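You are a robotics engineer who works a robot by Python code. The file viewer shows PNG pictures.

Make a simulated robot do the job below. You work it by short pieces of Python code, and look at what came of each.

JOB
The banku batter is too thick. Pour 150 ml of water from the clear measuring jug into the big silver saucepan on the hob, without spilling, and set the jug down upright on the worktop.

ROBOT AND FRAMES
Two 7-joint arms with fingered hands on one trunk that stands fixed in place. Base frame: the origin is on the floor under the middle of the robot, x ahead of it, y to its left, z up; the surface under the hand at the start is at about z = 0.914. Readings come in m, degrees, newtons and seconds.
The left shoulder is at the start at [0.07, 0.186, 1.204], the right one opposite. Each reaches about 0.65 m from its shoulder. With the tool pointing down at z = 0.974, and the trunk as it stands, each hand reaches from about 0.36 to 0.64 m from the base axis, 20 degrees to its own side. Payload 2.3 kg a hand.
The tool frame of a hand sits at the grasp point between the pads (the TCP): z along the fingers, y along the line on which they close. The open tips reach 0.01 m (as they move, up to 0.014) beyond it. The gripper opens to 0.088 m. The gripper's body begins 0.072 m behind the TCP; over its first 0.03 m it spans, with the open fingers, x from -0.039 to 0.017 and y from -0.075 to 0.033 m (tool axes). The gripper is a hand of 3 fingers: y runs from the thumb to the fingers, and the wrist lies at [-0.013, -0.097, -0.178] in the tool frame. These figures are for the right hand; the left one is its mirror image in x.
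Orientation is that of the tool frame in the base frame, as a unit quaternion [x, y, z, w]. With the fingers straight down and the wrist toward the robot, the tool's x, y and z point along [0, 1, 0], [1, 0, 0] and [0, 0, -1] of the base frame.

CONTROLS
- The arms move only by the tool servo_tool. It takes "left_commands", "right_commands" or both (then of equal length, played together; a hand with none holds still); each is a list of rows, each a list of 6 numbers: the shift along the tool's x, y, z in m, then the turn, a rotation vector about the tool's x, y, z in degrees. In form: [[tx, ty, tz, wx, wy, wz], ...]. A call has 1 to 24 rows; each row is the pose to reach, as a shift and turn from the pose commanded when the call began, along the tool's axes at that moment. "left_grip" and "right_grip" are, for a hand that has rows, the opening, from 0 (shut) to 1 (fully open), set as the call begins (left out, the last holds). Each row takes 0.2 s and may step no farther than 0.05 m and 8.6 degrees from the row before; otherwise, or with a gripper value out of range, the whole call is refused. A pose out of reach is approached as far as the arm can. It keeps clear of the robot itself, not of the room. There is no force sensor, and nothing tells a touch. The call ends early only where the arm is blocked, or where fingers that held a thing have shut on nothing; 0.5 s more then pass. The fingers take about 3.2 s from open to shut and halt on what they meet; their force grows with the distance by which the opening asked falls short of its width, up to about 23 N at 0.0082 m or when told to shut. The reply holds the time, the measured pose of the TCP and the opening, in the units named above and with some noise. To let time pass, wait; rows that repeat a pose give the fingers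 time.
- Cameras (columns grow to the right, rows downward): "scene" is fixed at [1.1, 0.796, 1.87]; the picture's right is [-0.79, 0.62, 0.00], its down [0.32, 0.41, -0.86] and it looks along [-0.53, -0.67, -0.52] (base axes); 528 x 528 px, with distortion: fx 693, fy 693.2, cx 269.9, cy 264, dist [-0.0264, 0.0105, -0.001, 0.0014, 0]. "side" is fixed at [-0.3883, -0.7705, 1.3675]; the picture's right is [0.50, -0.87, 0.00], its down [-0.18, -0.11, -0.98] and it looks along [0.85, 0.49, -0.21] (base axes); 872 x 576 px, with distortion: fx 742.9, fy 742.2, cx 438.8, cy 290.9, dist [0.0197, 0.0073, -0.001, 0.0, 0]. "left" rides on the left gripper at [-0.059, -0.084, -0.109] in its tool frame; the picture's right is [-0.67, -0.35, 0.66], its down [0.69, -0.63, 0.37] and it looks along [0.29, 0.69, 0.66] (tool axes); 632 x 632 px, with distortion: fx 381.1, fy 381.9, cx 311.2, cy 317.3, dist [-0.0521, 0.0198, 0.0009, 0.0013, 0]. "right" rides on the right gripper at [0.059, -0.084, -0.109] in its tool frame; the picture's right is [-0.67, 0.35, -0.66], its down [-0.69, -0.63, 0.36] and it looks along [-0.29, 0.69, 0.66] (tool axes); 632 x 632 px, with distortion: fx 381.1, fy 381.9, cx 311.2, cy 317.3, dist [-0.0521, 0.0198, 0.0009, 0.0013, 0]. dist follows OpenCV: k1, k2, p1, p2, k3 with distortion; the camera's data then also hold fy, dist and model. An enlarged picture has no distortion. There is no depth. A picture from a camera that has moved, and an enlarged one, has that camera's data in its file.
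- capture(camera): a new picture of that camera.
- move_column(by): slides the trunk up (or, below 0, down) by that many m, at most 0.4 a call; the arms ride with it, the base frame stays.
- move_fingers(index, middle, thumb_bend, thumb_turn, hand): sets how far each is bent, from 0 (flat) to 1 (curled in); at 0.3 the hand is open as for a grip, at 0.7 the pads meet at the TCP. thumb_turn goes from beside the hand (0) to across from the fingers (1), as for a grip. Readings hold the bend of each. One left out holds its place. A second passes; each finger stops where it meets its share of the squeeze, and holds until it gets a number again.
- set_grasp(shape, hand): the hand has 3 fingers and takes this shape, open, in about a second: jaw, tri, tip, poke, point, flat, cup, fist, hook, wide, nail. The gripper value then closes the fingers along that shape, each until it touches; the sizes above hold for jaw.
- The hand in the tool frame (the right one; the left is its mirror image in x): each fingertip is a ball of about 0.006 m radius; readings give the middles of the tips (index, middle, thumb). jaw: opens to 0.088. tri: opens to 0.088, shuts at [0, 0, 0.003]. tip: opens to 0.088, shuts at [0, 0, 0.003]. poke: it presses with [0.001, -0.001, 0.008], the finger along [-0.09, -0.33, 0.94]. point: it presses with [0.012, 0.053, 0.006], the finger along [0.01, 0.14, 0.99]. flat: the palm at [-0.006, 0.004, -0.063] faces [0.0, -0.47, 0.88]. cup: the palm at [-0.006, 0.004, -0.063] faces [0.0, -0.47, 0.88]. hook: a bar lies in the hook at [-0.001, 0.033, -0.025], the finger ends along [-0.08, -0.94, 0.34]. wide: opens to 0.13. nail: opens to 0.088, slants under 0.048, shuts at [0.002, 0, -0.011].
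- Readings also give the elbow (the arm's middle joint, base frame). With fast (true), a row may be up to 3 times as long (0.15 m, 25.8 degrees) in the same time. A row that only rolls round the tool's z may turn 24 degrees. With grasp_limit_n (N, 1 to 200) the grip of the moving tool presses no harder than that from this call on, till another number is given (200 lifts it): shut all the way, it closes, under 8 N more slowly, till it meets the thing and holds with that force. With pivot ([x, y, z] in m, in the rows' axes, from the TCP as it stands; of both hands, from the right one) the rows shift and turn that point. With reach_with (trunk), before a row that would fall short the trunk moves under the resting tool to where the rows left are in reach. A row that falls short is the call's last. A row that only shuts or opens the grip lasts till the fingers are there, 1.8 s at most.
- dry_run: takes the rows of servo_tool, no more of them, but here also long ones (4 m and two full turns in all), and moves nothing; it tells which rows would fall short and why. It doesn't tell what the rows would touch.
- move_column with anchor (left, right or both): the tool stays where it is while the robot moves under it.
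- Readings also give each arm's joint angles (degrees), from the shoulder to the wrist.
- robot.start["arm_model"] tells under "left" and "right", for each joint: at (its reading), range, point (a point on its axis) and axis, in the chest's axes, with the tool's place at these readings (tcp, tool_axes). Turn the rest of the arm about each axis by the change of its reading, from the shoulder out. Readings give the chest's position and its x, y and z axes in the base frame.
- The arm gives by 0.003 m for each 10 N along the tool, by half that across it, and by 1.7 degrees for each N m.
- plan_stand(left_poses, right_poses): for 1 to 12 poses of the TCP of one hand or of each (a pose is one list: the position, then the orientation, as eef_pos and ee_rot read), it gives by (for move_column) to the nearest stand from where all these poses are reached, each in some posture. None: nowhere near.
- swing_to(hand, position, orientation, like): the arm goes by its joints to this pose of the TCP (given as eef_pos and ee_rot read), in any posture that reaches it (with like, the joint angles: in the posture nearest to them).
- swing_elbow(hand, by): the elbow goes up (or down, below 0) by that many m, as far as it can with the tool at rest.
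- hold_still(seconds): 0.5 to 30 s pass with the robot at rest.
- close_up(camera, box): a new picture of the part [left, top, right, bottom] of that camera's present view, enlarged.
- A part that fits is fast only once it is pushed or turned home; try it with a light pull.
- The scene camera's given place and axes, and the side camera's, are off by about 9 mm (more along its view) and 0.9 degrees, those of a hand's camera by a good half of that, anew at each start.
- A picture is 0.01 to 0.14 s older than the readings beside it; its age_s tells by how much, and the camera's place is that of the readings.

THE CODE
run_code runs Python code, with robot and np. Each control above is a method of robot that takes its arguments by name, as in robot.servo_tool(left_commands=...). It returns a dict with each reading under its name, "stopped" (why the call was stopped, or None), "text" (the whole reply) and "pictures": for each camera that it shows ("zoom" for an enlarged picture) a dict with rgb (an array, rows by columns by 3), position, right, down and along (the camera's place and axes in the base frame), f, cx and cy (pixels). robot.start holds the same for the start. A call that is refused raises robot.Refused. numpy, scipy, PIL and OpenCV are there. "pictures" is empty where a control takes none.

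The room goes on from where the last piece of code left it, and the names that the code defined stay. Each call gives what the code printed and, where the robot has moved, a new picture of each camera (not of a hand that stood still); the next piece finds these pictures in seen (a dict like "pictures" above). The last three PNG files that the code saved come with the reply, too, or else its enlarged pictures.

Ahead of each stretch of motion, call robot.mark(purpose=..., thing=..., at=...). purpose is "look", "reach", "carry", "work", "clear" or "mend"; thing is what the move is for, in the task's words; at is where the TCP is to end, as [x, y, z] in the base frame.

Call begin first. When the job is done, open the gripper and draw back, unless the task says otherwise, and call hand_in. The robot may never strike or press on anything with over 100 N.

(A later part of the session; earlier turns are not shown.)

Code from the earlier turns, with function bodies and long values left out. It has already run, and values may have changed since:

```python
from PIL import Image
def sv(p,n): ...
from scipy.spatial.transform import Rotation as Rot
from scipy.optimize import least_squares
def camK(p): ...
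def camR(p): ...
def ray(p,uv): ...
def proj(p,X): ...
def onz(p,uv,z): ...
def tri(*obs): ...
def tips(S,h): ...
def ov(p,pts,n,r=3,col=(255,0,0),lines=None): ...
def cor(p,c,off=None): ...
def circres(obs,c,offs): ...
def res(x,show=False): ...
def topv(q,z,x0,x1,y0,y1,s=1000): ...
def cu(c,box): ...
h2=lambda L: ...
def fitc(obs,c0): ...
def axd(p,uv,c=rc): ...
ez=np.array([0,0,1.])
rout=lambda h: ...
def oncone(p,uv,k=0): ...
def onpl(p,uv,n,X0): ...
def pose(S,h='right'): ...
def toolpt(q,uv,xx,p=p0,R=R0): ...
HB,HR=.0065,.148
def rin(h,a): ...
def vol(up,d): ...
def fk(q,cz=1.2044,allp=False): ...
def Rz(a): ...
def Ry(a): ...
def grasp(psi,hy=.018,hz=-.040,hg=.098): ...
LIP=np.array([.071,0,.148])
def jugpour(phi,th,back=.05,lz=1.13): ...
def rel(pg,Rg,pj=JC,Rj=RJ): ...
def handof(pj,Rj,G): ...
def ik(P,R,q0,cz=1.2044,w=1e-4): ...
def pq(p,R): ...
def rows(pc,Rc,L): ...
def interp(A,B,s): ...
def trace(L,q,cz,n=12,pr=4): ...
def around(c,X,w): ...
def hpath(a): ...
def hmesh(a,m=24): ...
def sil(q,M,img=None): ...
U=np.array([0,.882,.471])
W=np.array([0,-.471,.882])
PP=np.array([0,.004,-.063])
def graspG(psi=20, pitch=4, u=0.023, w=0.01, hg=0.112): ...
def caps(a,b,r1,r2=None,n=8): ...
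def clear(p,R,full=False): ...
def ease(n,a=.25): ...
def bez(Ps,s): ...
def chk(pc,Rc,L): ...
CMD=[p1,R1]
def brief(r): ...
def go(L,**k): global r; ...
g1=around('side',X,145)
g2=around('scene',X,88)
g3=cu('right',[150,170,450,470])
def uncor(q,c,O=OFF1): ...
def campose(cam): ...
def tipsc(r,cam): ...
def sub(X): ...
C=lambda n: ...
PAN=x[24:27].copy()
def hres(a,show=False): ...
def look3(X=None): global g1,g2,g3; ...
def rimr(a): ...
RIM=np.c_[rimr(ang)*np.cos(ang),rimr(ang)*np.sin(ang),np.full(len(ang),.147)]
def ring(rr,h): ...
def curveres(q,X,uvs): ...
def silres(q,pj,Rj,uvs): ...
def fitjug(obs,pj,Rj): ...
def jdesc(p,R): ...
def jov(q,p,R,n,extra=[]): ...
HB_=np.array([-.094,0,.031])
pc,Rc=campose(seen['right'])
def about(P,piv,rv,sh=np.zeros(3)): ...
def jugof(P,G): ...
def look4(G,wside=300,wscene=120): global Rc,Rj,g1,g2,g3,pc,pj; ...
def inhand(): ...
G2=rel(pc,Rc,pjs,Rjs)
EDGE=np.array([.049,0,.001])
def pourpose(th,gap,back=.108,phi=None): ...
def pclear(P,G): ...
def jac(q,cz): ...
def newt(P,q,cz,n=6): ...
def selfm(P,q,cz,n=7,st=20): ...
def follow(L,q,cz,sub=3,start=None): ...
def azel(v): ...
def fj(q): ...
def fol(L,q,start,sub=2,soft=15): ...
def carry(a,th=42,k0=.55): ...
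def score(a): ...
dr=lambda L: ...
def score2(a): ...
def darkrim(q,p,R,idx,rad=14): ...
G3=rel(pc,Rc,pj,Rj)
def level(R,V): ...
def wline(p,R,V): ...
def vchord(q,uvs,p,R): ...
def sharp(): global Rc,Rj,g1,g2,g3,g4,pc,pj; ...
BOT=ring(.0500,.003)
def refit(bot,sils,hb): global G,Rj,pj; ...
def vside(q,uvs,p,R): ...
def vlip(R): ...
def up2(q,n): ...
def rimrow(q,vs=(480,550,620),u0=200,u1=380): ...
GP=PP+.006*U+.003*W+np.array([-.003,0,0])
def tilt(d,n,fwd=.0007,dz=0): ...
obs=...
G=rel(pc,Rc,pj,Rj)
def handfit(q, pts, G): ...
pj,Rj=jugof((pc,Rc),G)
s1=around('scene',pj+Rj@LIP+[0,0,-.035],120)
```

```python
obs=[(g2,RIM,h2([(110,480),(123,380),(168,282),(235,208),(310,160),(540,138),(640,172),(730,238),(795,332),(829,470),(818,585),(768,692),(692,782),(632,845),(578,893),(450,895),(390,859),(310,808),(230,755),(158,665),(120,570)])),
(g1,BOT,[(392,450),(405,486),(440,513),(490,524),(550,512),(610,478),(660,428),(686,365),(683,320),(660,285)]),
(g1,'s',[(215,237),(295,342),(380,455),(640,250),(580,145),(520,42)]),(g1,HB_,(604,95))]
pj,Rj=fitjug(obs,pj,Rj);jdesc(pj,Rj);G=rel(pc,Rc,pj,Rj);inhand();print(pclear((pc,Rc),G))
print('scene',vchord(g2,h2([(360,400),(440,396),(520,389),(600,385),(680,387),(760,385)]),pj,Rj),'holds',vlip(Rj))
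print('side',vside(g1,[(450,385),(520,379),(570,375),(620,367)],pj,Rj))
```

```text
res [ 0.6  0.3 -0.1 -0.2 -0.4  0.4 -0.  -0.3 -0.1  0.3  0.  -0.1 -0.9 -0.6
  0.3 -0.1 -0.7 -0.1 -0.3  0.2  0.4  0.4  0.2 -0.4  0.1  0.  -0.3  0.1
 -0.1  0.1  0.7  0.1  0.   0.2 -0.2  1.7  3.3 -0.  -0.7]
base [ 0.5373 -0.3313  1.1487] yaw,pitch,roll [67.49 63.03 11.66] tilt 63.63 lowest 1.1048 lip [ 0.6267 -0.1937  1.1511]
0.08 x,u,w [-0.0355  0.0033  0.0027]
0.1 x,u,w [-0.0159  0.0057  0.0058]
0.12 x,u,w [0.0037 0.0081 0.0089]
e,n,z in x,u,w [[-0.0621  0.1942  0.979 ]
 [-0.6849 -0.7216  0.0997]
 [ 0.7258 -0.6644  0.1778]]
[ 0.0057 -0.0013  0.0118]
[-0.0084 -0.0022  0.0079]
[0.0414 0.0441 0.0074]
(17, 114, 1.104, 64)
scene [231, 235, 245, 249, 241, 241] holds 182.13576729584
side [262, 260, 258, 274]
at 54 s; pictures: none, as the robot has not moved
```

```python
r=robot.hold_still(seconds=1.5);print(r['t'])
sharp();print(rimrow(g3,u0=150))
jov(g2,pj,Rj,'g3.png',[wline(pj,Rj,190),ring(.0481,HB)@Rj.T+pj])
```

```text
58.0
base [ 0.5372 -0.3314  1.1488] yaw,pitch,roll [67.5  63.06 11.69] tilt 63.66 lowest 1.1049 lip [ 0.6266 -0.1938  1.1512]
[263, 234, 205]
at 58 s; pictures: scene, side, g1.png, g2.png, g3.png
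```

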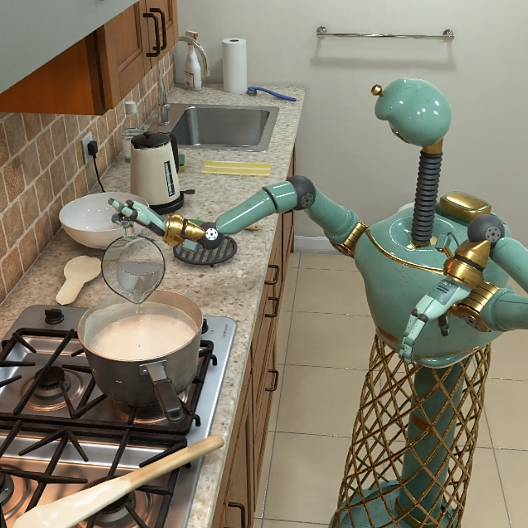

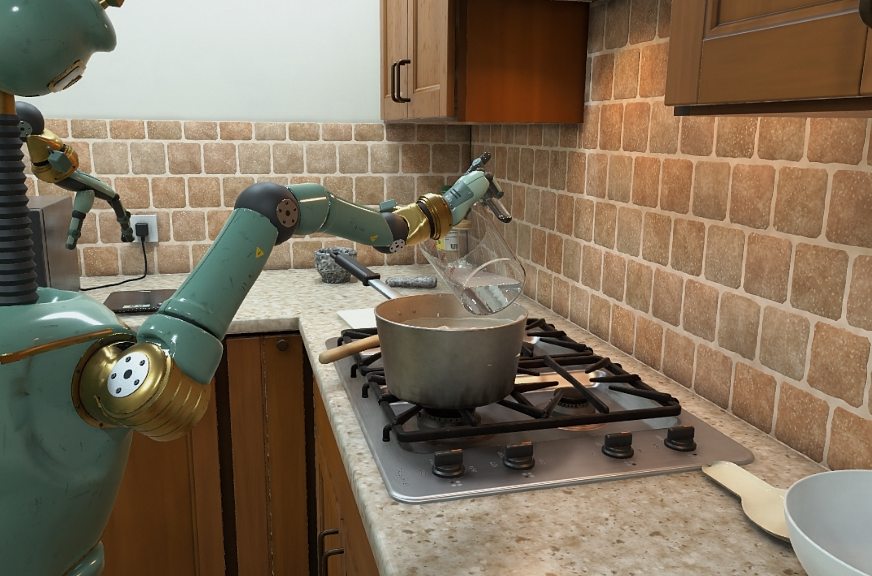

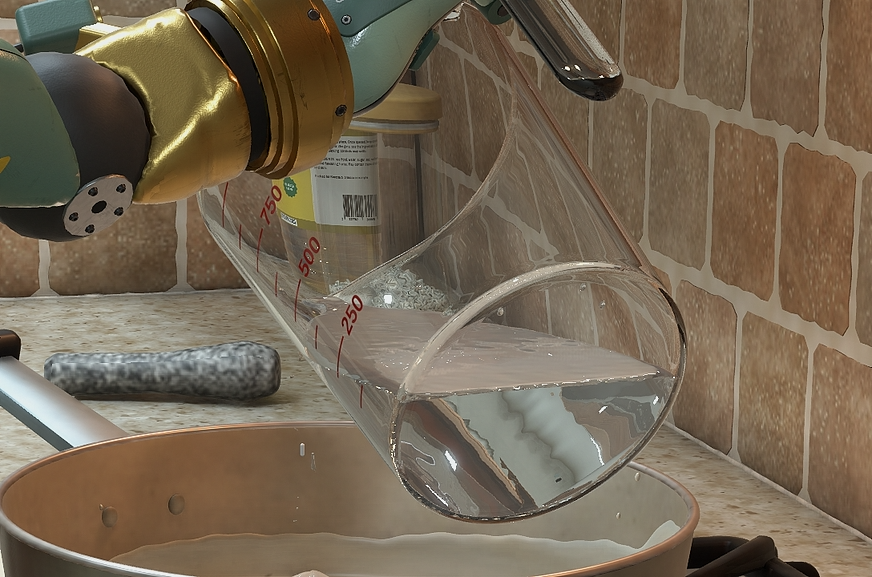

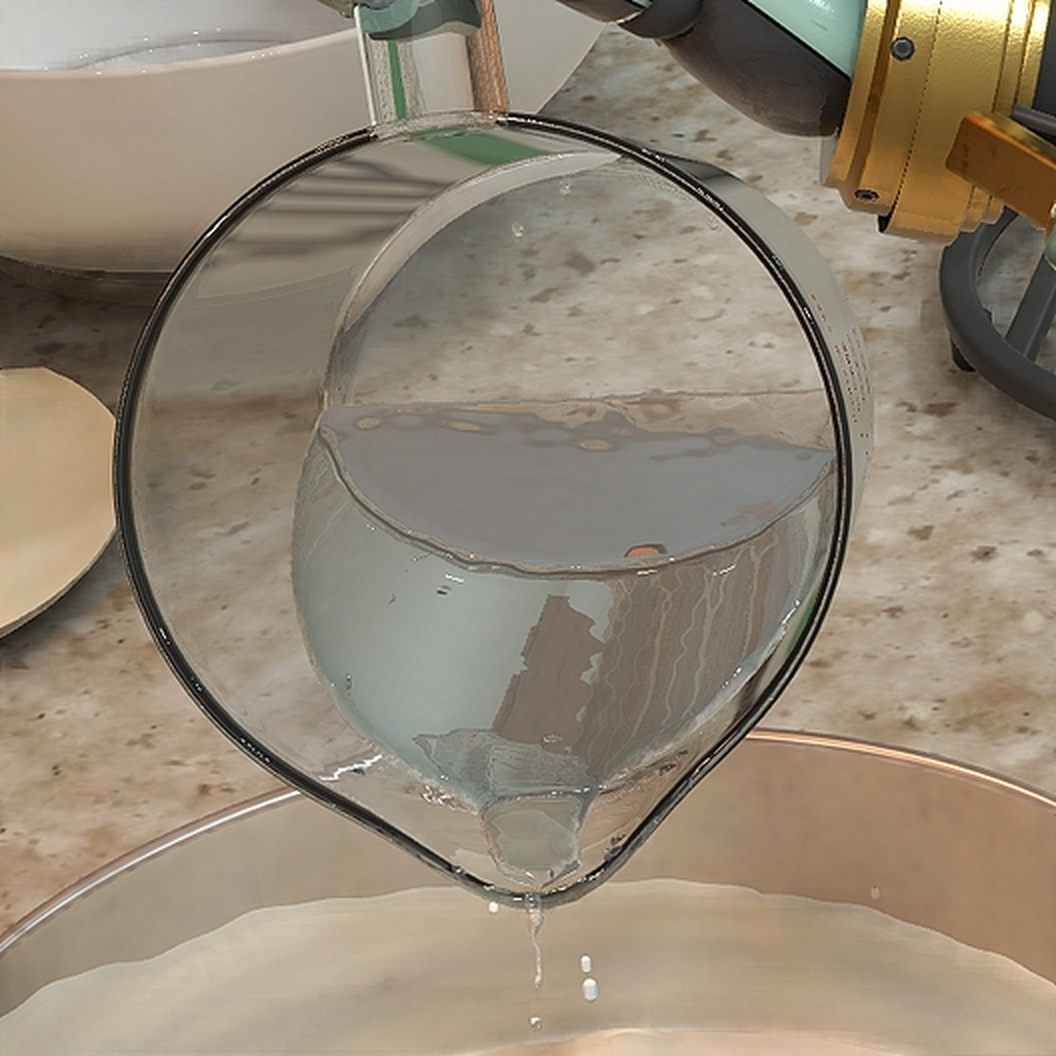

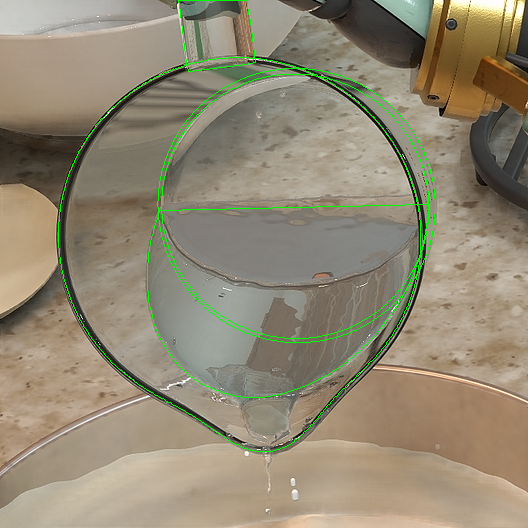

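```python
MH={125:.0232,250:.0393,375:.0548,500:.0696,625:.0836,750:.0973,875:.1106,1000:.1236}
def mk(v,end):
    a=np.radians(69.7 if end==0 else (85.3 if v%250==0 else 77.4));h=MH[v];return np.array([rout(h)*np.cos(a),rout(h)*np.sin(a),h])
def fit2(oa,ob,pj,Rj):
    # one rotation, a place of its own for each camera
    def un(d): return pj+d[:3]/1000,pj+d[6:9]/1000,Rot.from_rotvec(np.radians(d[3:6])).as_matrix()@Rj
    def f(d):
        pa,pb,R=un(d-10);out=[]
        for p,obs in((pa,oa),(pb,ob)):
          for q,kind,uvs in obs:
            if isinstance(kind,str): out+=silres(q,p,R,uvs)
            elif np.ndim(kind)==1:
                X=p+R@kind;out+=list((proj(q,X)[0]-uvs)*np.linalg.norm(X-q['position'])/q['f']*1000)
            else: out+=curveres(q,kind@R.T+p,uvs)
        return np.r_[out,(pa-pb)*150]
    s=least_squares(f,np.full(9,10.),diff_step=1e-3,loss='soft_l1',f_scale=.5);print('res',np.round(s.fun,1));return un(s.x-10)
def vwall(q,uvs,p,R,k):
    out=[]
    for uv in uvs:
        o,v=ray(q,uv);o=R.T@(o-p);v=R.T@v;t=np.linalg.norm(o)+np.linspace(-.2,.2,8001);X=o+t[:,None]*v
        f=np.hypot(X[:,0],X[:,1])-rin(X[:,2],np.arctan2(X[:,1],X[:,0]));i=np.where((np.diff(np.sign(f))*k>0)&(X[1:,2]>0)&(X[1:,2]<.15))[0]
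        out.append(round(vol(R[2],X[i[0]]@R[2])) if len(i) else None)
    return out
oa=[(g1,BOT,[(392,450),(405,486),(440,513),(490,524),(550,512),(610,478),(660,428),(686,365),(683,320),(660,285)]),(g1,'s',[(215,237),(295,342),(380,455),(640,250)]),(g1,HB_,(604,95)),
(g1,mk(125,0),(361,408)),(g1,mk(125,1),(362,388)),(g1,mk(250,0),(337,378)),(g1,mk(250,1),(341,337)),(g1,mk(375,0),(316,349)),(g1,mk(375,1),(317,327)),(g1,mk(500,0),(295,321)),(g1,mk(500,1),(299,279)),(g1,mk(625,0),(276,295)),(g1,mk(625,1),(277,274)),(g1,mk(750,0),(257,271)),(g1,mk(750,1),(262,229)),(g1,mk(875,0),(239,247)),(g1,mk(875,1),(241,225))]
ob=[(g2,RIM,darkrim(g2,pj,Rj,list(range(40,690,20)),6)),(g2,BOT,h2([(700,163),(770,197),(830,262),(868,350),(873,430)]))]
pa,pb,Rj=fit2(oa,ob,pj,Rj);pj=(pa+pb)/2;jdesc(pj,Rj);print(pa-pb);G=rel(pc,Rc,pj,Rj)
print('scene chord',vchord(g2,h2([(380,404),(460,402),(540,401),(620,396),(700,394),(780,392)]),pb,Rj),'holds',vlip(Rj))
print('scene wall',vwall(g2,h2([(293,550),(305,640),(340,720),(400,772),(440,792),(660,757),(730,690)]),pb,Rj,1))
print('side chord',vside(g1,[(450,394),(520,388),(570,383),(620,378)],pa,Rj),vchord(g1,[(450,394),(520,388),(570,383),(620,378)],pa,Rj))
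print('side wall',vwall(g1,[(340,368),(362,381),(385,391)],pa,Rj,-1),vwall(g1,[(400,309),(440,313)],pa,Rj,1))
jov(g1,pa,Rj,'o1.png',[wline(pa,Rj,210)]);jov(g2,pb,Rj,'o2.png',[wline(pb,Rj,210),ring(.0481,HB)@Rj.T+pb])
```

```text
res [-0.2 -0.4 -0.7 -0.1 -0.  -0.3  0.1 -0.1  0.1  0.5 -0.2 -0.4 -0.3 -0.3
 -0.7 -1.4 -0.1 -0.9 -0.2 -0.   0.2 -1.1  0.2  0.4 -0.  -1.1 -0.2  0.2
  0.2 -0.8  0.2  0.7  0.3 -0.6  0.   0.3  0.5 -0.7  0.1  0.6  0.8 -0.4
  0.2  0.7  0.7  0.5  0.6  0.4  0.4 -0.1 -0.1 -0.1 -0.3 -0.3 -0.3 -0.3
 -0.3 -0.1 -0.2  0.6  0.5  0.3 -0.1  0.5  0.9  0.7  0.7 -0.2 -0.1 -0.1
 -0.2 -0.  -0.1 -0.  -0.1 -0.1  0.7 -0.5 -0.5 -0.4  0.  -0.4  0.4  0.7]
base [ 0.5326 -0.335   1.1478] yaw,pitch,roll [66.77 63.12 11.17] tilt 63.67 lowest 1.1039 lip [ 0.6227 -0.1978  1.1501]
[-0.0026  0.0025  0.0047]
scene chord [201, 201, 200, 205, 205, 206] holds 181.13841683190975
scene wall [215, 211, 222, 219, 218, 252, 169]
side chord [222, 220, 222, 224] [197, 195, 197, 198]
side wall [220, 209, 207] [206, 203]
at 58 s; pictures: o1.png, o2.png
```

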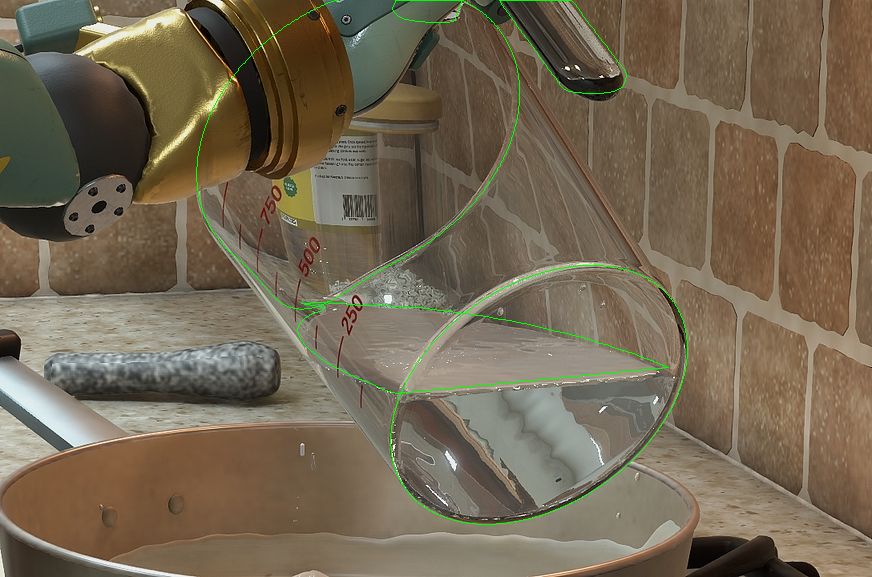

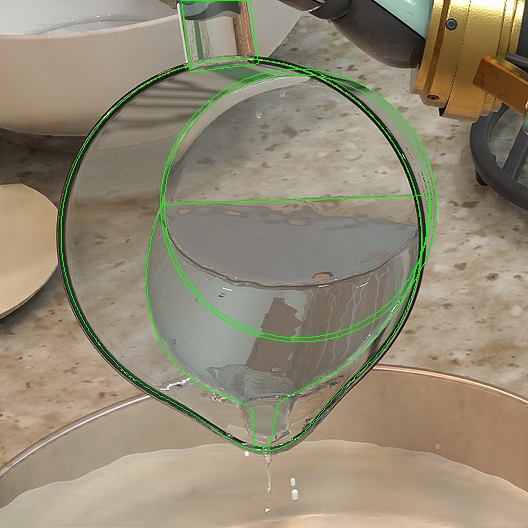

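```python
tilt(4.3,9,fwd=.0018,dz=-.003)
r=robot.hold_still(seconds=3.5);print(r['t'])
sharp();print(rimrow(g3,u0=150))
jov(g2,pj+(pb-pa)/2,Rj,'g3.png',[wline(pj+(pb-pa)/2,Rj,130),ring(.0481,HB)@Rj.T+pj+(pb-pa)/2])
```

```text
{'t': 64.0, 'stopped': None, 'right_eef_pos': [0.6341, -0.2895, 1.2611], 'right_ee_rot': [0.737, 0.329, 0.462, 0.368], 'right_gripper_width': 0.0, 'right_bend': [1.0, 1.0, 0.77, 0.12], 'right_fingertips': [[0.0057, -0.0027, -0.0532], [-0.0084, -0.0017, -0.0571], [0.0414, 0.0394, -0.0357]], 'right_joint angles': [139.0, -2.1, -9.5, 67.3, 43.5, 40.3, -7.6], 'right_elbow': [0.2362, -0.181, 1.2729], 'chest position': [0.0048, 0.0008, 1.1135]}
["right joints allow a turn about the tool's z of: [40.0, -100.0]"]
err mm [ 0.7 -0.   1.9] deg [-0.19 -0.03 -0.08]
67.5
base [ 0.5305 -0.3379  1.1498] yaw,pitch,roll [69.02 67.5  13.59] tilt 68.16 lowest 1.1043 lip [ 0.6203 -0.2009  1.1393]
[259, 229, 199]
at 68 s; pictures: scene, right, side, g1.png, g2.png, g3.png
```

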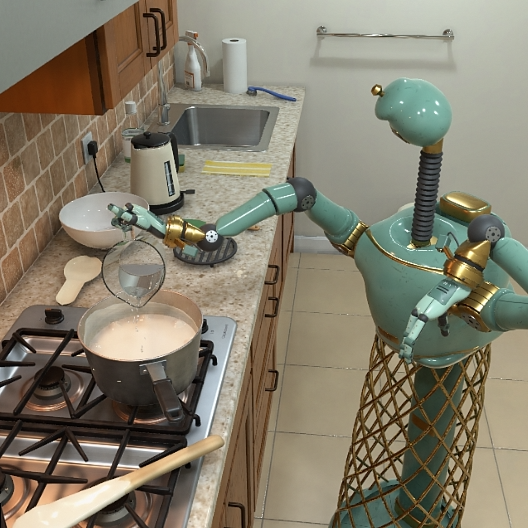

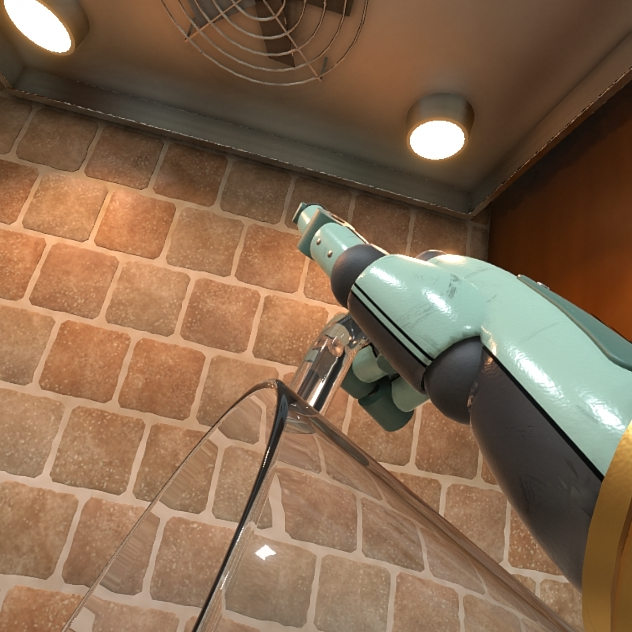

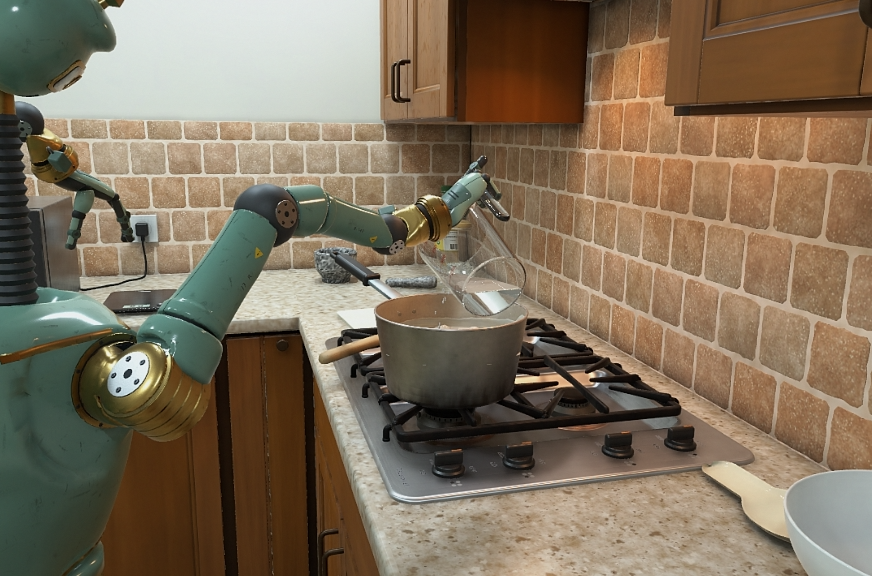

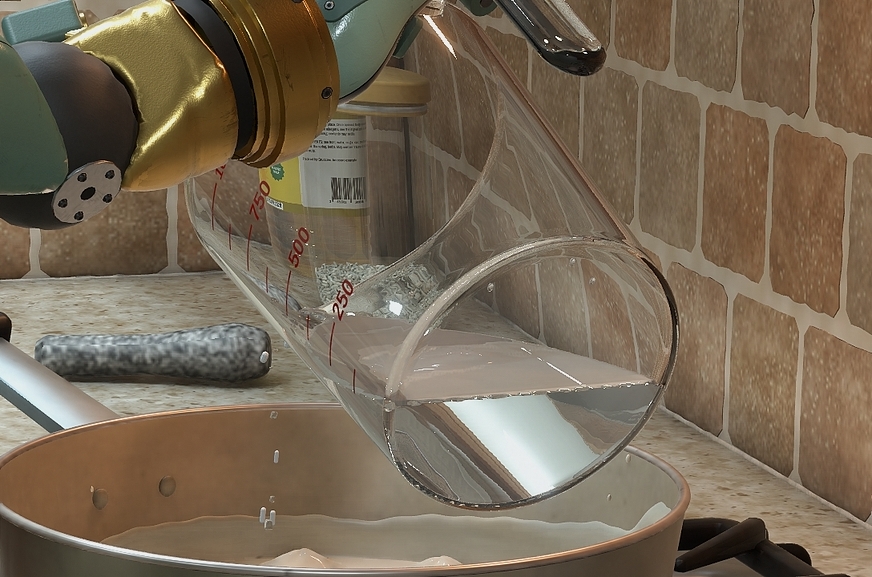

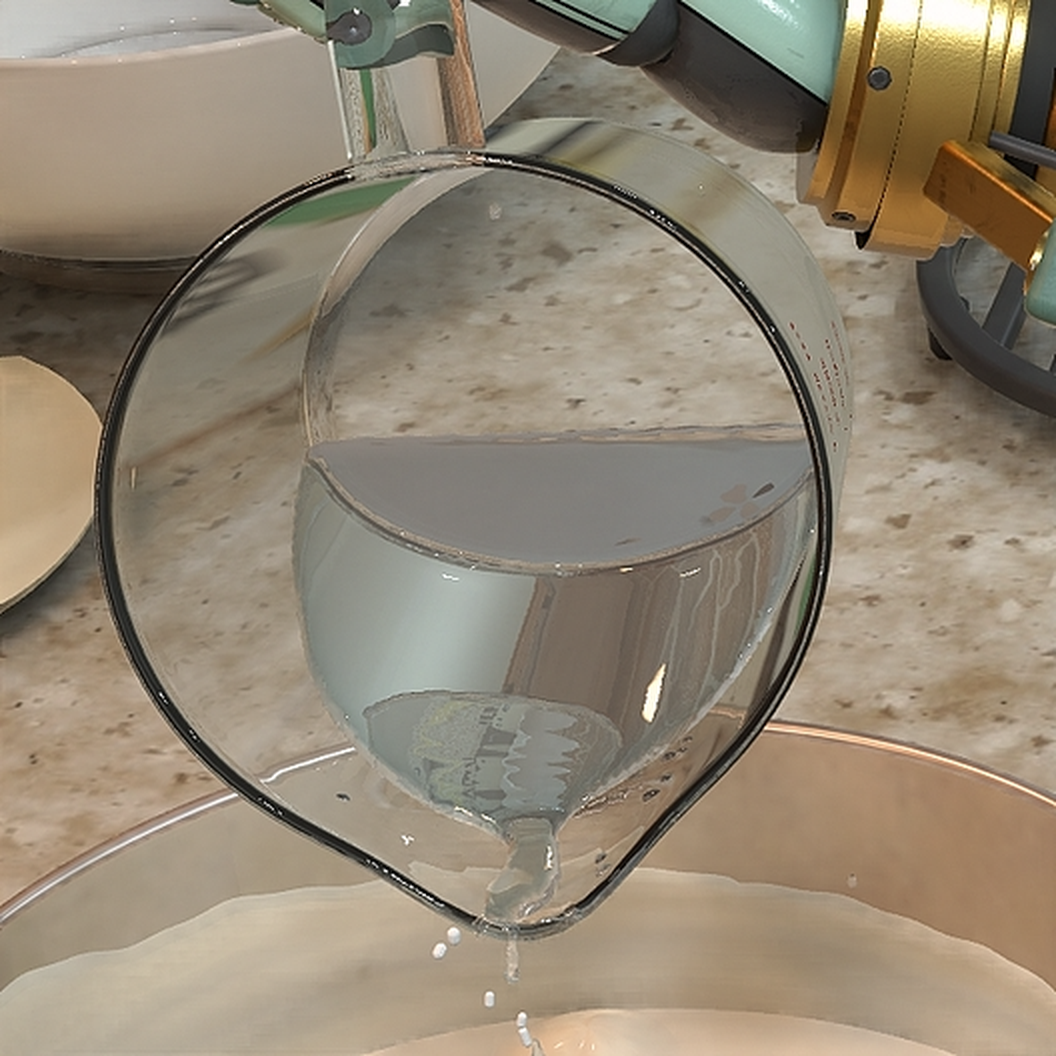

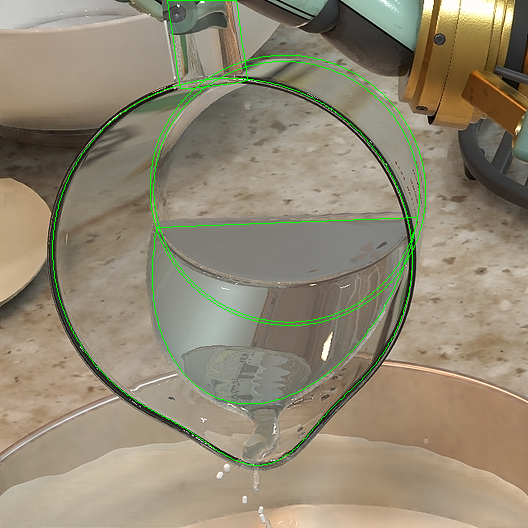

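```python
oa=[(g1,BOT,[(384,435),(398,472),(435,499),(485,511),(545,500),(605,466),(652,415),(677,350),(674,300),(650,261)]),(g1,'s',[(210,253),(290,345),(365,434),(625,225)]),(g1,HB_,(587,70)),
(g1,mk(125,0),(354,392)),(g1,mk(125,1),(355,370)),(g1,mk(250,0),(329,365)),(g1,mk(250,1),(333,323)),(g1,mk(375,0),(307,339)),(g1,mk(375,1),(308,317)),(g1,mk(500,0),(286,315)),(g1,mk(500,1),(290,272)),(g1,mk(625,0),(266,291)),(g1,mk(625,1),(267,269)),(g1,mk(750,0),(247,270)),(g1,mk(750,1),(251,226)),(g1,mk(875,0),(230,249)),(g1,mk(875,1),(230,226))]
ob=[(g2,RIM,darkrim(g2,pj+(pb-pa)/2,Rj,list(range(40,690,20)),7)),(g2,BOT,h2([(540,119),(600,119),(680,141),(750,184),(810,249),(848,335),(853,420)]))]
pa,pb,Rj=fit2(oa,ob,pj,Rj);pj=(pa+pb)/2;jdesc(pj,Rj);print(pa-pb);G=rel(pc,Rc,pj,Rj)
print('scene chord',vchord(g2,h2([(380,438),(460,435),(540,433),(620,428),(700,426),(780,424)]),pb,Rj),'holds',vlip(Rj))
print('scene wall',vwall(g2,h2([(295,560),(308,650),(345,725),(400,783),(450,812),(620,778),(690,716)]),pb,Rj,1))
ch=[(450,399),(520,394),(570,390),(620,386)]
print('side chord',vside(g1,ch,pa,Rj),vchord(g1,ch,pa,Rj))
print('side wall',vwall(g1,[(340,386),(362,395),(378,400)],pa,Rj,-1),vwall(g1,[(380,317),(410,321)],pa,Rj,1))
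jov(g1,pa,Rj,'o1.png',[wline(pa,Rj,148)]);jov(g2,pb,Rj,'o2.png',[wline(pb,Rj,148),ring(.0481,HB)@Rj.T+pb])
```

```text
res [ 0.4  0.4 -0.8 -0.3 -0.1 -0.   0.1 -0.2  0.1  0.7 -0.2 -0.4 -0.   0.2
 -0.4 -1.4 -0.2 -0.5 -0.4  0.7  0.2 -0.8 -0.   0.5  0.1 -0.8 -0.2  0.2
  0.2 -1.  -0.2  0.3  0.4 -0.6  0.   0.3  0.5 -0.9  0.1  0.5  0.3 -0.8
  0.2  0.3  0.9  0.8  0.8  0.5 -0.1  0.1  0.  -0.2 -0.2 -0.1 -0.3 -0.2
 -0.3 -0.3 -0.1  0.4  0.5  0.5 -0.1  0.2  0.4  0.7 -0.   0.1 -0.   0.
 -0.1 -0.1 -0.1 -0.  -0.  -0.1 -0.8 -0.2 -0.1  0.2  0.3 -0.  -0.4 -0.3
 -0.4  0.2  0.5]
base [ 0.532  -0.3355  1.1492] yaw,pitch,roll [69.95 66.91 14.49] tilt 67.68 lowest 1.1039 lip [ 0.6215 -0.1983  1.1401]
[-0.0027  0.0015  0.0032]
scene chord [148, 150, 150, 156, 156, 156] holds 115.20020430900294
scene wall [153, 146, 135, 135, 145, 143, 119]
side chord [173, 167, 164, 162] [152, 147, 144, 142]
side wall [134, 148, 158] [152, 148]
at 68 s; pictures: o1.png, o2.png
```

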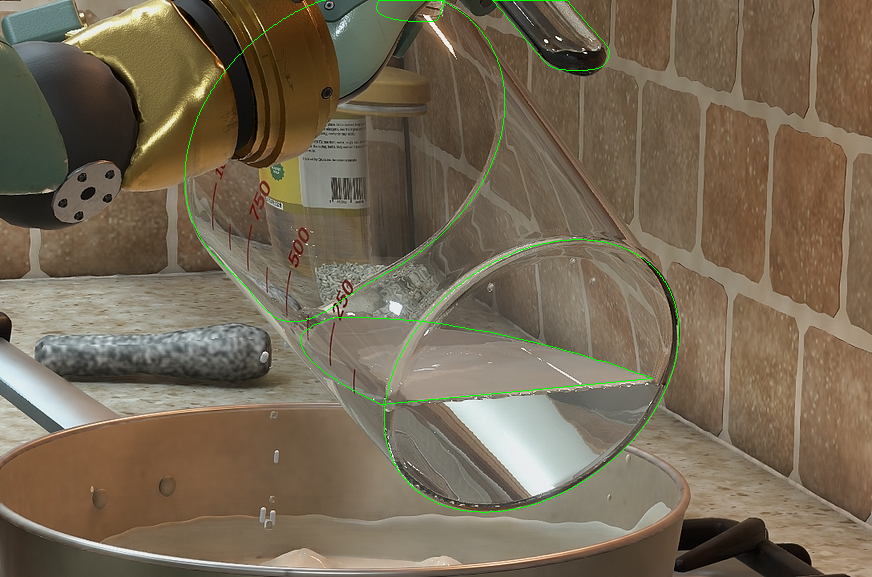

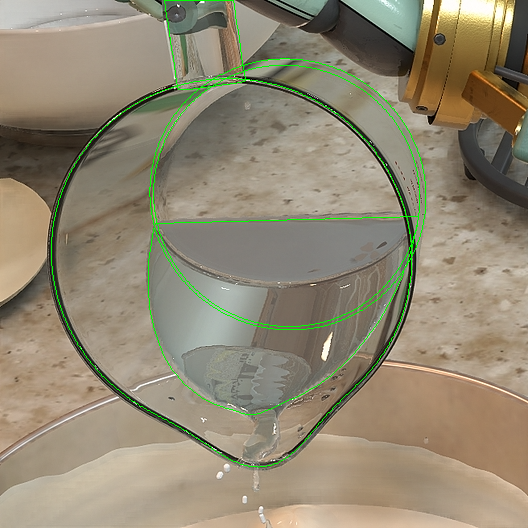

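```python
tilt(.7,3,fwd=.004,dz=0)
r=robot.hold_still(seconds=1.5);print(r['t'])
sharp();print(rimrow(g3,u0=150))
jov(g2,pj+(pb-pa)/2,Rj,'g3.png',[wline(pj+(pb-pa)/2,Rj,130),ring(.0481,HB)@Rj.T+pj+(pb-pa)/2])
```

```text
{'t': 71.6, 'stopped': None, 'right_eef_pos': [0.6364, -0.2874, 1.2608], 'right_ee_rot': [0.735, 0.332, 0.462, 0.37], 'right_gripper_width': 0.0, 'right_bend': [1.0, 1.0, 0.77, 0.12], 'right_fingertips': [[0.0057, -0.0027, -0.0532], [-0.0084, -0.0017, -0.0571], [0.0414, 0.0394, -0.0357]], 'right_joint angles': [138.4, -2.3, -9.6, 66.3, 44.0, 40.0, -8.4], 'right_elbow': [0.2391, -0.1807, 1.2705], 'chest position': [0.0047, 0.001, 1.1135]}
["right joints allow a turn about the tool's z of: [40.0, -100.0]"]
err mm [1.5 0.  1.9] deg [-0.03 -0.5   0.14]
73.2
base [ 0.5349 -0.3347  1.1489] yaw,pitch,roll [69.38 67.24 13.93] tilt 67.94 lowest 1.1035 lip [ 0.6246 -0.1976  1.139 ]
[264, 235, 206]
at 73 s; pictures: scene, side, g1.png, g2.png, g3.png
```

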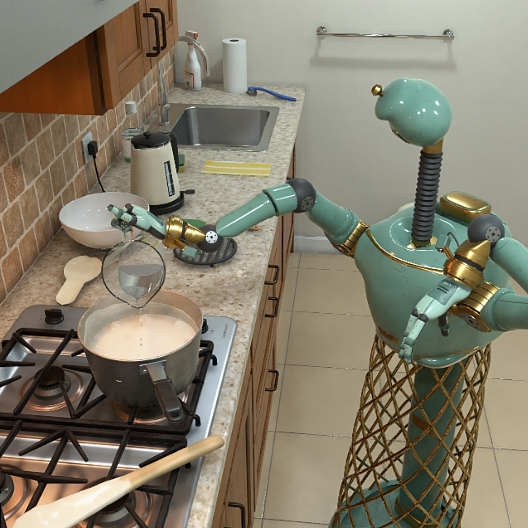

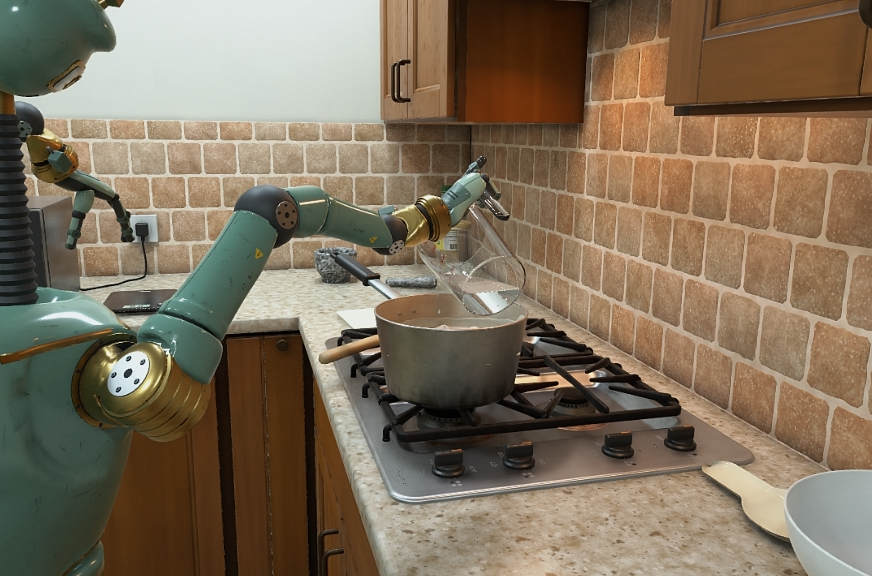

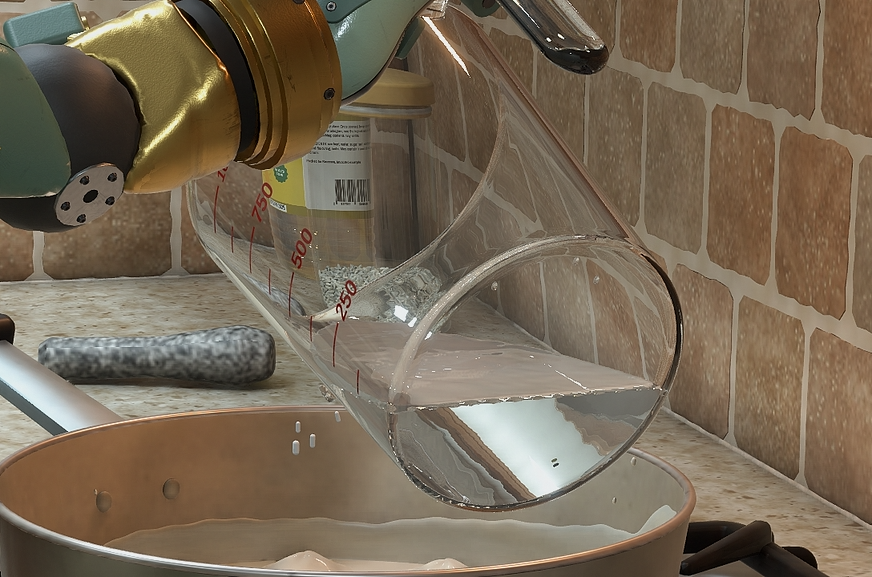

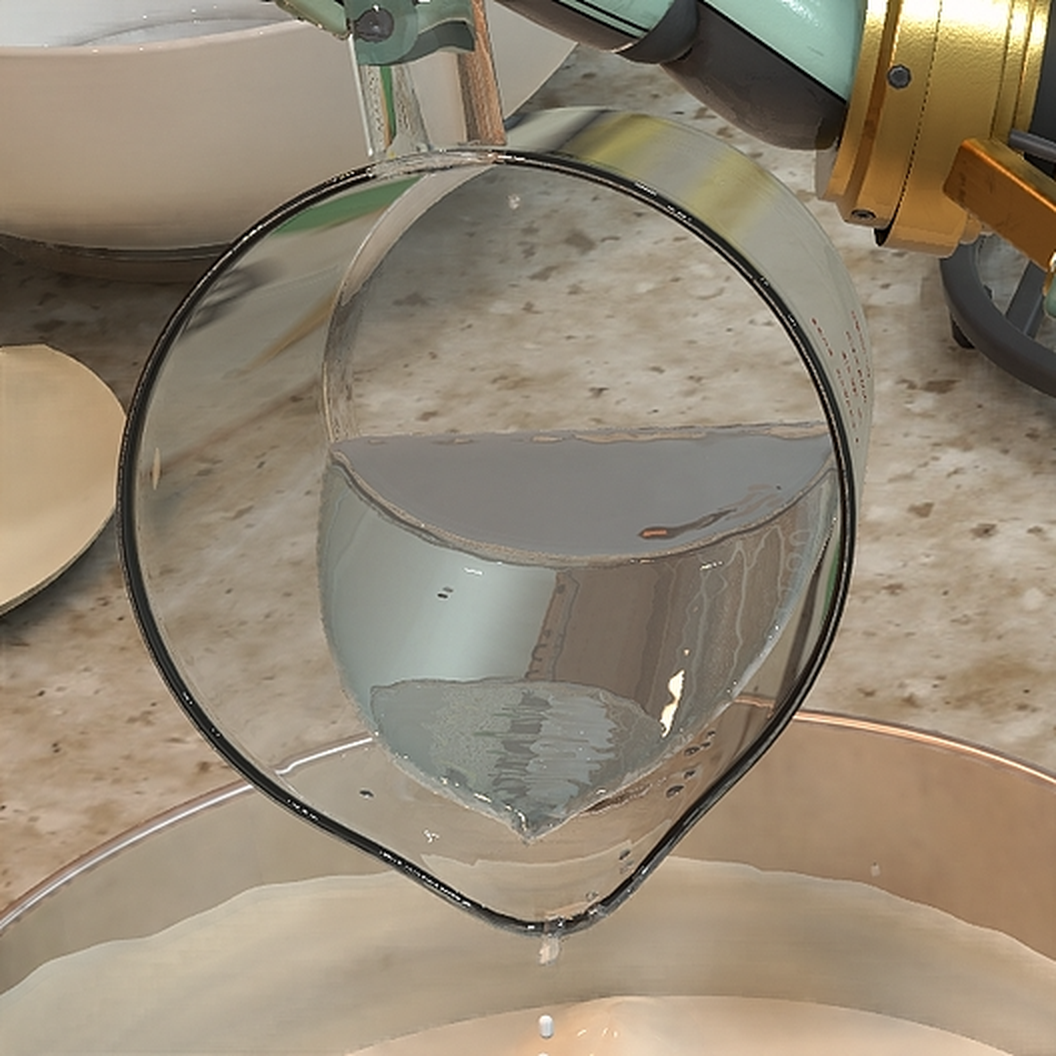

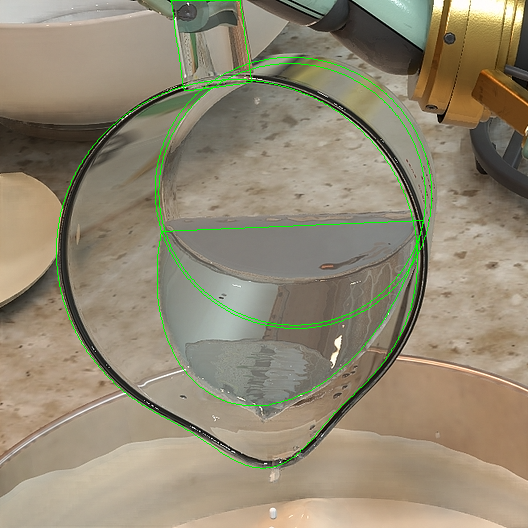

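```python
oa=[(g1,BOT,[(387,433),(401,470),(438,498),(488,511),(548,500),(608,466),(655,415),(681,350),(677,298),(653,259)]),(g1,'s',[(212,256),(292,346),(368,434),(628,224)]),(g1,HB_,(589,68)),
(g1,mk(125,0),(357,392)),(g1,mk(125,1),(358,370)),(g1,mk(250,0),(332,366)),(g1,mk(250,1),(336,324)),(g1,mk(375,0),(310,340)),(g1,mk(375,1),(311,318)),(g1,mk(500,0),(289,316)),(g1,mk(500,1),(293,273)),(g1,mk(625,0),(269,293)),(g1,mk(625,1),(270,271)),(g1,mk(750,0),(249,272)),(g1,mk(750,1),(253,228)),(g1,mk(875,0),(232,251)),(g1,mk(875,1),(232,228))]
ob=[(g2,RIM,darkrim(g2,pj+(pb-pa)/2,Rj,list(range(40,690,20)),7)),(g2,BOT,h2([(560,110),(620,109),(700,131),(770,175),(830,240),(868,326),(873,410)]))]
pa,pb,Rj=fit2(oa,ob,pj,Rj);pj=(pa+pb)/2;jdesc(pj,Rj);print(pa-pb);G=rel(pc,Rc,pj,Rj)
print('scene chord',vchord(g2,h2([(380,437),(460,433),(540,430),(620,428),(700,425),(780,423)]),pb,Rj),'holds',vlip(Rj))
print('scene wall',vwall(g2,h2([(317,560),(331,650),(368,725),(420,779),(480,811),(630,785),(700,724)]),pb,Rj,1))
ch=[(450,404),(520,398),(570,394),(620,389)]
print('side chord',vside(g1,ch,pa,Rj),vchord(g1,ch,pa,Rj))
print('side wall',vwall(g1,[(345,389),(365,398),(381,403)],pa,Rj,-1),vwall(g1,[(380,322),(410,326)],pa,Rj,1))
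jov(g1,pa,Rj,'o1.png',[wline(pa,Rj,138)]);jov(g2,pb,Rj,'o2.png',[wline(pb,Rj,138),ring(.0481,HB)@Rj.T+pb])
```

```text
res [ 0.6  0.3 -1.  -0.4 -0.3 -0.1 -0.   0.   0.1  0.8 -0.2 -0.4 -0.   0.2
 -0.5 -1.4 -0.1 -0.5 -0.3  0.7  0.3 -0.9 -0.   0.3  0.1 -0.9 -0.2  0.2
  0.1 -0.9 -0.3  0.3  0.2 -0.7 -0.1  0.2  0.6 -0.9  0.1  0.4  0.3 -0.8
  0.2  0.3  0.9  0.8  0.8  0.5 -0.2  0.1  0.1 -0.1 -0.1 -0.2 -0.3 -0.3
 -0.3 -0.3 -0.1  0.4  0.7  0.2 -0.2  0.   0.3  0.6  3.5  4.  -0.1 -0.
 -0.1 -0.2 -0.1 -0.1 -0.  -0.1 -0.9 -0.1 -0.2  0.1  0.4  0.  -0.4 -0.3
 -0.3  0.4  0.5]
base [ 0.5334 -0.3346  1.1496] yaw,pitch,roll [70.19 67.38 14.58] tilt 68.15 lowest 1.1041 lip [ 0.6225 -0.1972  1.1391]
[-0.0017  0.0023  0.0036]
scene chord [140, 143, 145, 145, 147, 147] holds 108.14587761217842
scene wall [150, 144, 135, 134, 140, 150, 123]
side chord [158, 156, 153, 154] [139, 137, 134, 135]
side wall [129, 139, 150] [141, 137]
at 73 s; pictures: o1.png, o2.png
```

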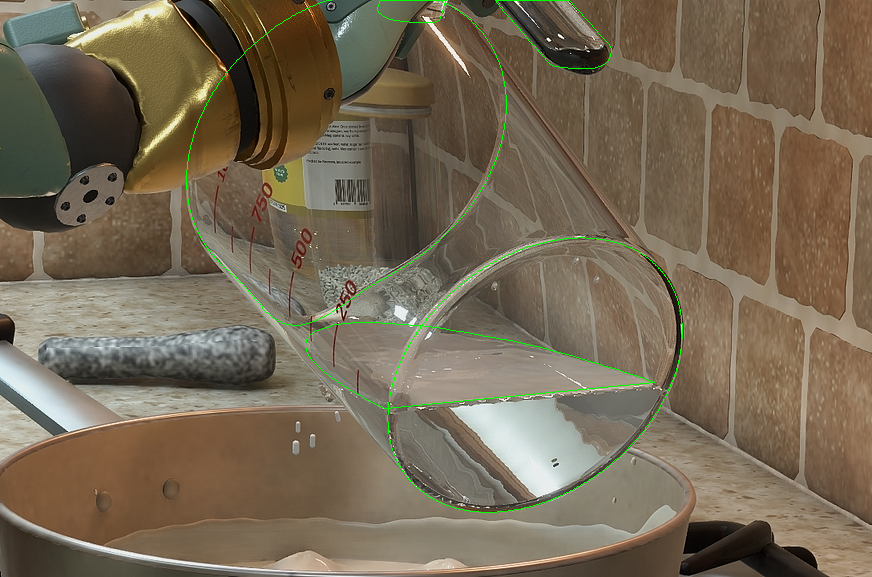

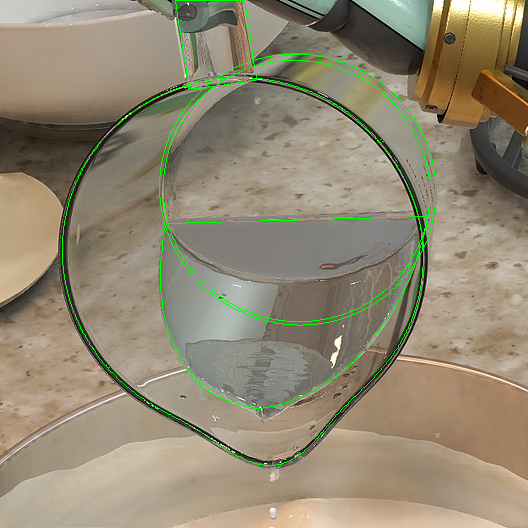

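```python
import os,glob
fs=sorted(glob.glob('*zoom*.png'));print(len(fs),fs[-40:])
for f in fs[-32:]:
    im=Image.open(f);print(f,im.size,str(im.info)[-150:])
```

```text
0 []
at 73 s; pictures: none, as the robot has not moved
```

```python
e1=dict(g1);e1['cx']=g1['cx']-17.5;e1['cy']=g1['cy']+20;e2=dict(g2);e2['cx']=g2['cx']+11;e2['cy']=g2['cy']+22.5
oa_=[(e1,BOT,[(397,470),(410,504),(440,519),(480,520),(540,505),(600,472),(650,425),(677,368),(676,322),(655,296)]),(e1,'s',[(200,222),(290,342),(380,462),(640,268)]),(e1,HB_,(607,121))]
for v,a_,b_ in[(125,(361,424),(363,404)),(250,(336,389),(341,353)),(375,(312,356),(314,337)),(500,(289,326),(294,289)),(625,(268,296),(270,277)),(750,(246,269),(252,232)),(875,(227,241),(229,222))]: oa_+=[(e1,mk(v,0),a_),(e1,mk(v,1),b_)]
ob_=[(e2,RIM,h2([(135,470),(148,360),(195,255),(265,175),(340,120),(580,94),(680,132),(770,202),(835,302),(866,430),(850,560),(800,660),(720,745),(660,805),(605,853),(480,858),(420,818),(340,765),(260,716),(185,630),(147,545)])),(e2,ring(.0473,HB),h2([(540,208),(440,232),(350,295),(297,380)]))]
qa,qb,Rq=fit2(oa_,ob_,np.array([.5478,-.334,1.1442]),Rot.from_euler('ZYX',[62.57,57.63,2.89],degrees=True).as_matrix());jdesc(qa,Rq)
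print('scene chord',vchord(e2,h2([(380,396),(460,391),(540,385),(620,380),(700,373)]),qb,Rq))
print('scene wall',vwall(e2,h2([(251,530),(262,610),(300,690),(360,755),(430,787),(520,803),(620,785),(790,630),(822,520)]),qb,Rq,1))
ch=[(470,377),(520,372),(570,367),(620,361)];print('side chord',vside(e1,ch,qa,Rq),vchord(e1,ch,qa,Rq))
print('side wall',vwall(e1,[(350,355),(390,366),(425,373)],qa,Rq,-1),vwall(e1,[(360,289),(440,294),(490,301)],qa,Rq,1))
```

```text
res [-0.2  0.3 -0.3 -0.9 -0.6  0.   0.6 -0.1  0.2  0.7 -1.8 -1.2 -0.6 -0.6
 -0.3 -1.7  0.5 -1.6  0.4 -0.1  0.2 -1.2  0.5 -0.   0.1 -1.  -0.1  0.1
  0.1 -1.   0.2  0.1 -0.1 -0.4 -0.3  0.4  0.4 -0.4  0.1  0.3  0.1  0.2
 -0.2  0.9 -0.3  0.3  0.5  0.4 -0.5  0.   0.2  0.2  0.5  0.3 -0.1 -0.6
 -0.8 -0.6  0.4  0.5  0.3  0.8 -0.  -0.3 -0.5 -0.5 -0.1 -0.2 -0.1 -0.1
  0.2 -0. ]
base [ 0.5503 -0.3322  1.1444] yaw,pitch,roll [63.65 57.73  2.69] tilt 57.77 lowest 1.1029 lip [ 0.6288 -0.1893  1.1632]
scene chord [262, 261, 260, 259, 260]
scene wall [263, 269, 305, 402, 362, 306, 341, 367, 221]
side chord [281, 277, 273, 273] [246, 242, 239, 239]
side wall [274, 274, 277] [275, 272, 270]
at 73 s; pictures: none, as the robot has not moved
```

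```python
def righting(st,n=20):
    Ru=Rz(62);pu=PAN-.085*Ru[:,0]+[0,0,.035];en=handof(pu,Ru,G2)
    a,b=st[0]+st[1]@GP,en[0]+en[1]@GP;L=[]
    for s in ease(n,.25):
        R=interp(st,en,s)[1];gp=bez([a,a+(b-a)*.33+[0,0,.05],a+(b-a)*.66+[0,0,.075],b],s);L.append((gp-R@GP,R))
    return L
Lr=righting((pc,Rc));print(chk(pc,Rc,Lr))
qn=np.array(r['right_joint angles'])
for P,q in zip(Lr,fol(Lr,qn,(pc,Rc))):
    p_,R_=jugof(P,G);p3,R3=jugof(P,G3);print(np.round(q),pclear(P,G),pclear(P,G3),pclear(P,G2),np.round([np.linalg.norm((a+b@E_-PAN)[:2]) for a,b in((p_,R_),(p3,R3)) for E_ in(EDGE,LIP)],3))
```

```text
(np.float64(0.012210736993501201), np.float64(5.323166592874802))
[138.  -3.  -9.  64.  47.  39. -11.] (14, 111, 1.103, 68) (30, 111, 1.116, 77) (32, 111, 1.118, 79) [0.12  0.025 0.145 0.004]
[138.  -3.  -9.  64.  47.  39. -10.] (15, 113, 1.104, 66) (30, 113, 1.116, 75) (33, 113, 1.118, 78) [0.117 0.027 0.143 0.006]
[138.  -2.  -9.  64.  49.  40. -10.] (18, 116, 1.105, 63) (30, 116, 1.116, 73) (33, 116, 1.118, 75) [0.112 0.029 0.138 0.009]
[139.  -1.  -8.  63.  50.  40.  -9.] (24, 121, 1.108, 60) (29, 121, 1.116, 69) (32, 121, 1.118, 71) [0.106 0.033 0.132 0.013]
[139.  -1.  -7.  63.  52.  40.  -8.] (32, 127, 1.111, 55) (28, 127, 1.117, 64) (31, 127, 1.118, 67) [0.097 0.036 0.124 0.018]
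[140.   0.  -5.  62.  55.  41.  -6.] (40, 133, 1.115, 50) (30, 133, 1.119, 59) (29, 133, 1.119, 61) [0.088 0.039 0.115 0.022]
[141.   1.  -4.  61.  57.  41.  -5.] (48, 139, 1.12, 44) (36, 139, 1.121, 54) (32, 139, 1.12, 56) [0.078 0.041 0.105 0.026]
[141.   2.  -3.  61.  59.  42.  -3.] (55, 143, 1.125, 39) (43, 143, 1.124, 48) (37, 143, 1.122, 51) [0.069 0.042 0.096 0.029]
[142.   3.  -2.  61.  60.  42.  -1.] (62, 147, 1.13, 34) (49, 147, 1.126, 43) (43, 147, 1.124, 45) [0.06  0.041 0.086 0.03 ]
[142.   5.  -1.  61.  62.  43.   2.] (67, 149, 1.136, 29) (55, 149, 1.129, 38) (49, 149, 1.126, 40) [0.052 0.039 0.077 0.03 ]
[143.   6.   0.  62.  63.  44.   5.] (71, 150, 1.141, 24) (59, 150, 1.131, 32) (54, 150, 1.128, 35) [0.045 0.036 0.069 0.029]
[143.   7.   1.  63.  63.  45.   9.] (73, 149, 1.145, 19) (62, 149, 1.134, 27) (56, 149, 1.129, 29) [0.038 0.031 0.061 0.026]
[144.   8.   2.  64.  64.  46.  13.] (73, 146, 1.149, 14) (63, 146, 1.135, 22) (58, 146, 1.13, 24) [0.033 0.024 0.053 0.022]
[145.   9.   2.  66.  63.  46.  18.] (70, 141, 1.151, 10) (62, 141, 1.136, 16) (57, 141, 1.131, 19) [0.028 0.016 0.047 0.016]
[145.  11.   3.  68.  63.  47.  24.] (66, 135, 1.151, 7) (58, 135, 1.136, 11) (54, 135, 1.13, 13) [0.025 0.007 0.041 0.009]
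[145.  12.   3.  70.  62.  48.  29.] (60, 127, 1.147, 8) (53, 127, 1.135, 6) (49, 127, 1.129, 9) [0.023 0.003 0.037 0.001]
[146.  13.   4.  72.  61.  48.  34.] (54, 120, 1.141, 10) (47, 120, 1.134, 3) (43, 120, 1.127, 5) [0.023 0.012 0.034 0.006]
[146.  14.   4.  74.  60.  49.  38.] (49, 115, 1.137, 12) (42, 115, 1.131, 1) (39, 115, 1.125, 2) [0.022 0.018 0.033 0.011]
[146.  15.   4.  75.  59.  49.  40.] (46, 111, 1.134, 14) (38, 111, 1.128, 2) (35, 111, 1.124, 1) [0.022 0.022 0.032 0.015]
[146.  15.   4.  75.  59.  49.  40.] (45, 110, 1.133, 14) (37, 110, 1.127, 3) (34, 110, 1.124, 0) [0.022 0.024 0.032 0.016]
at 73 s; pictures: none, as the robot has not moved
```

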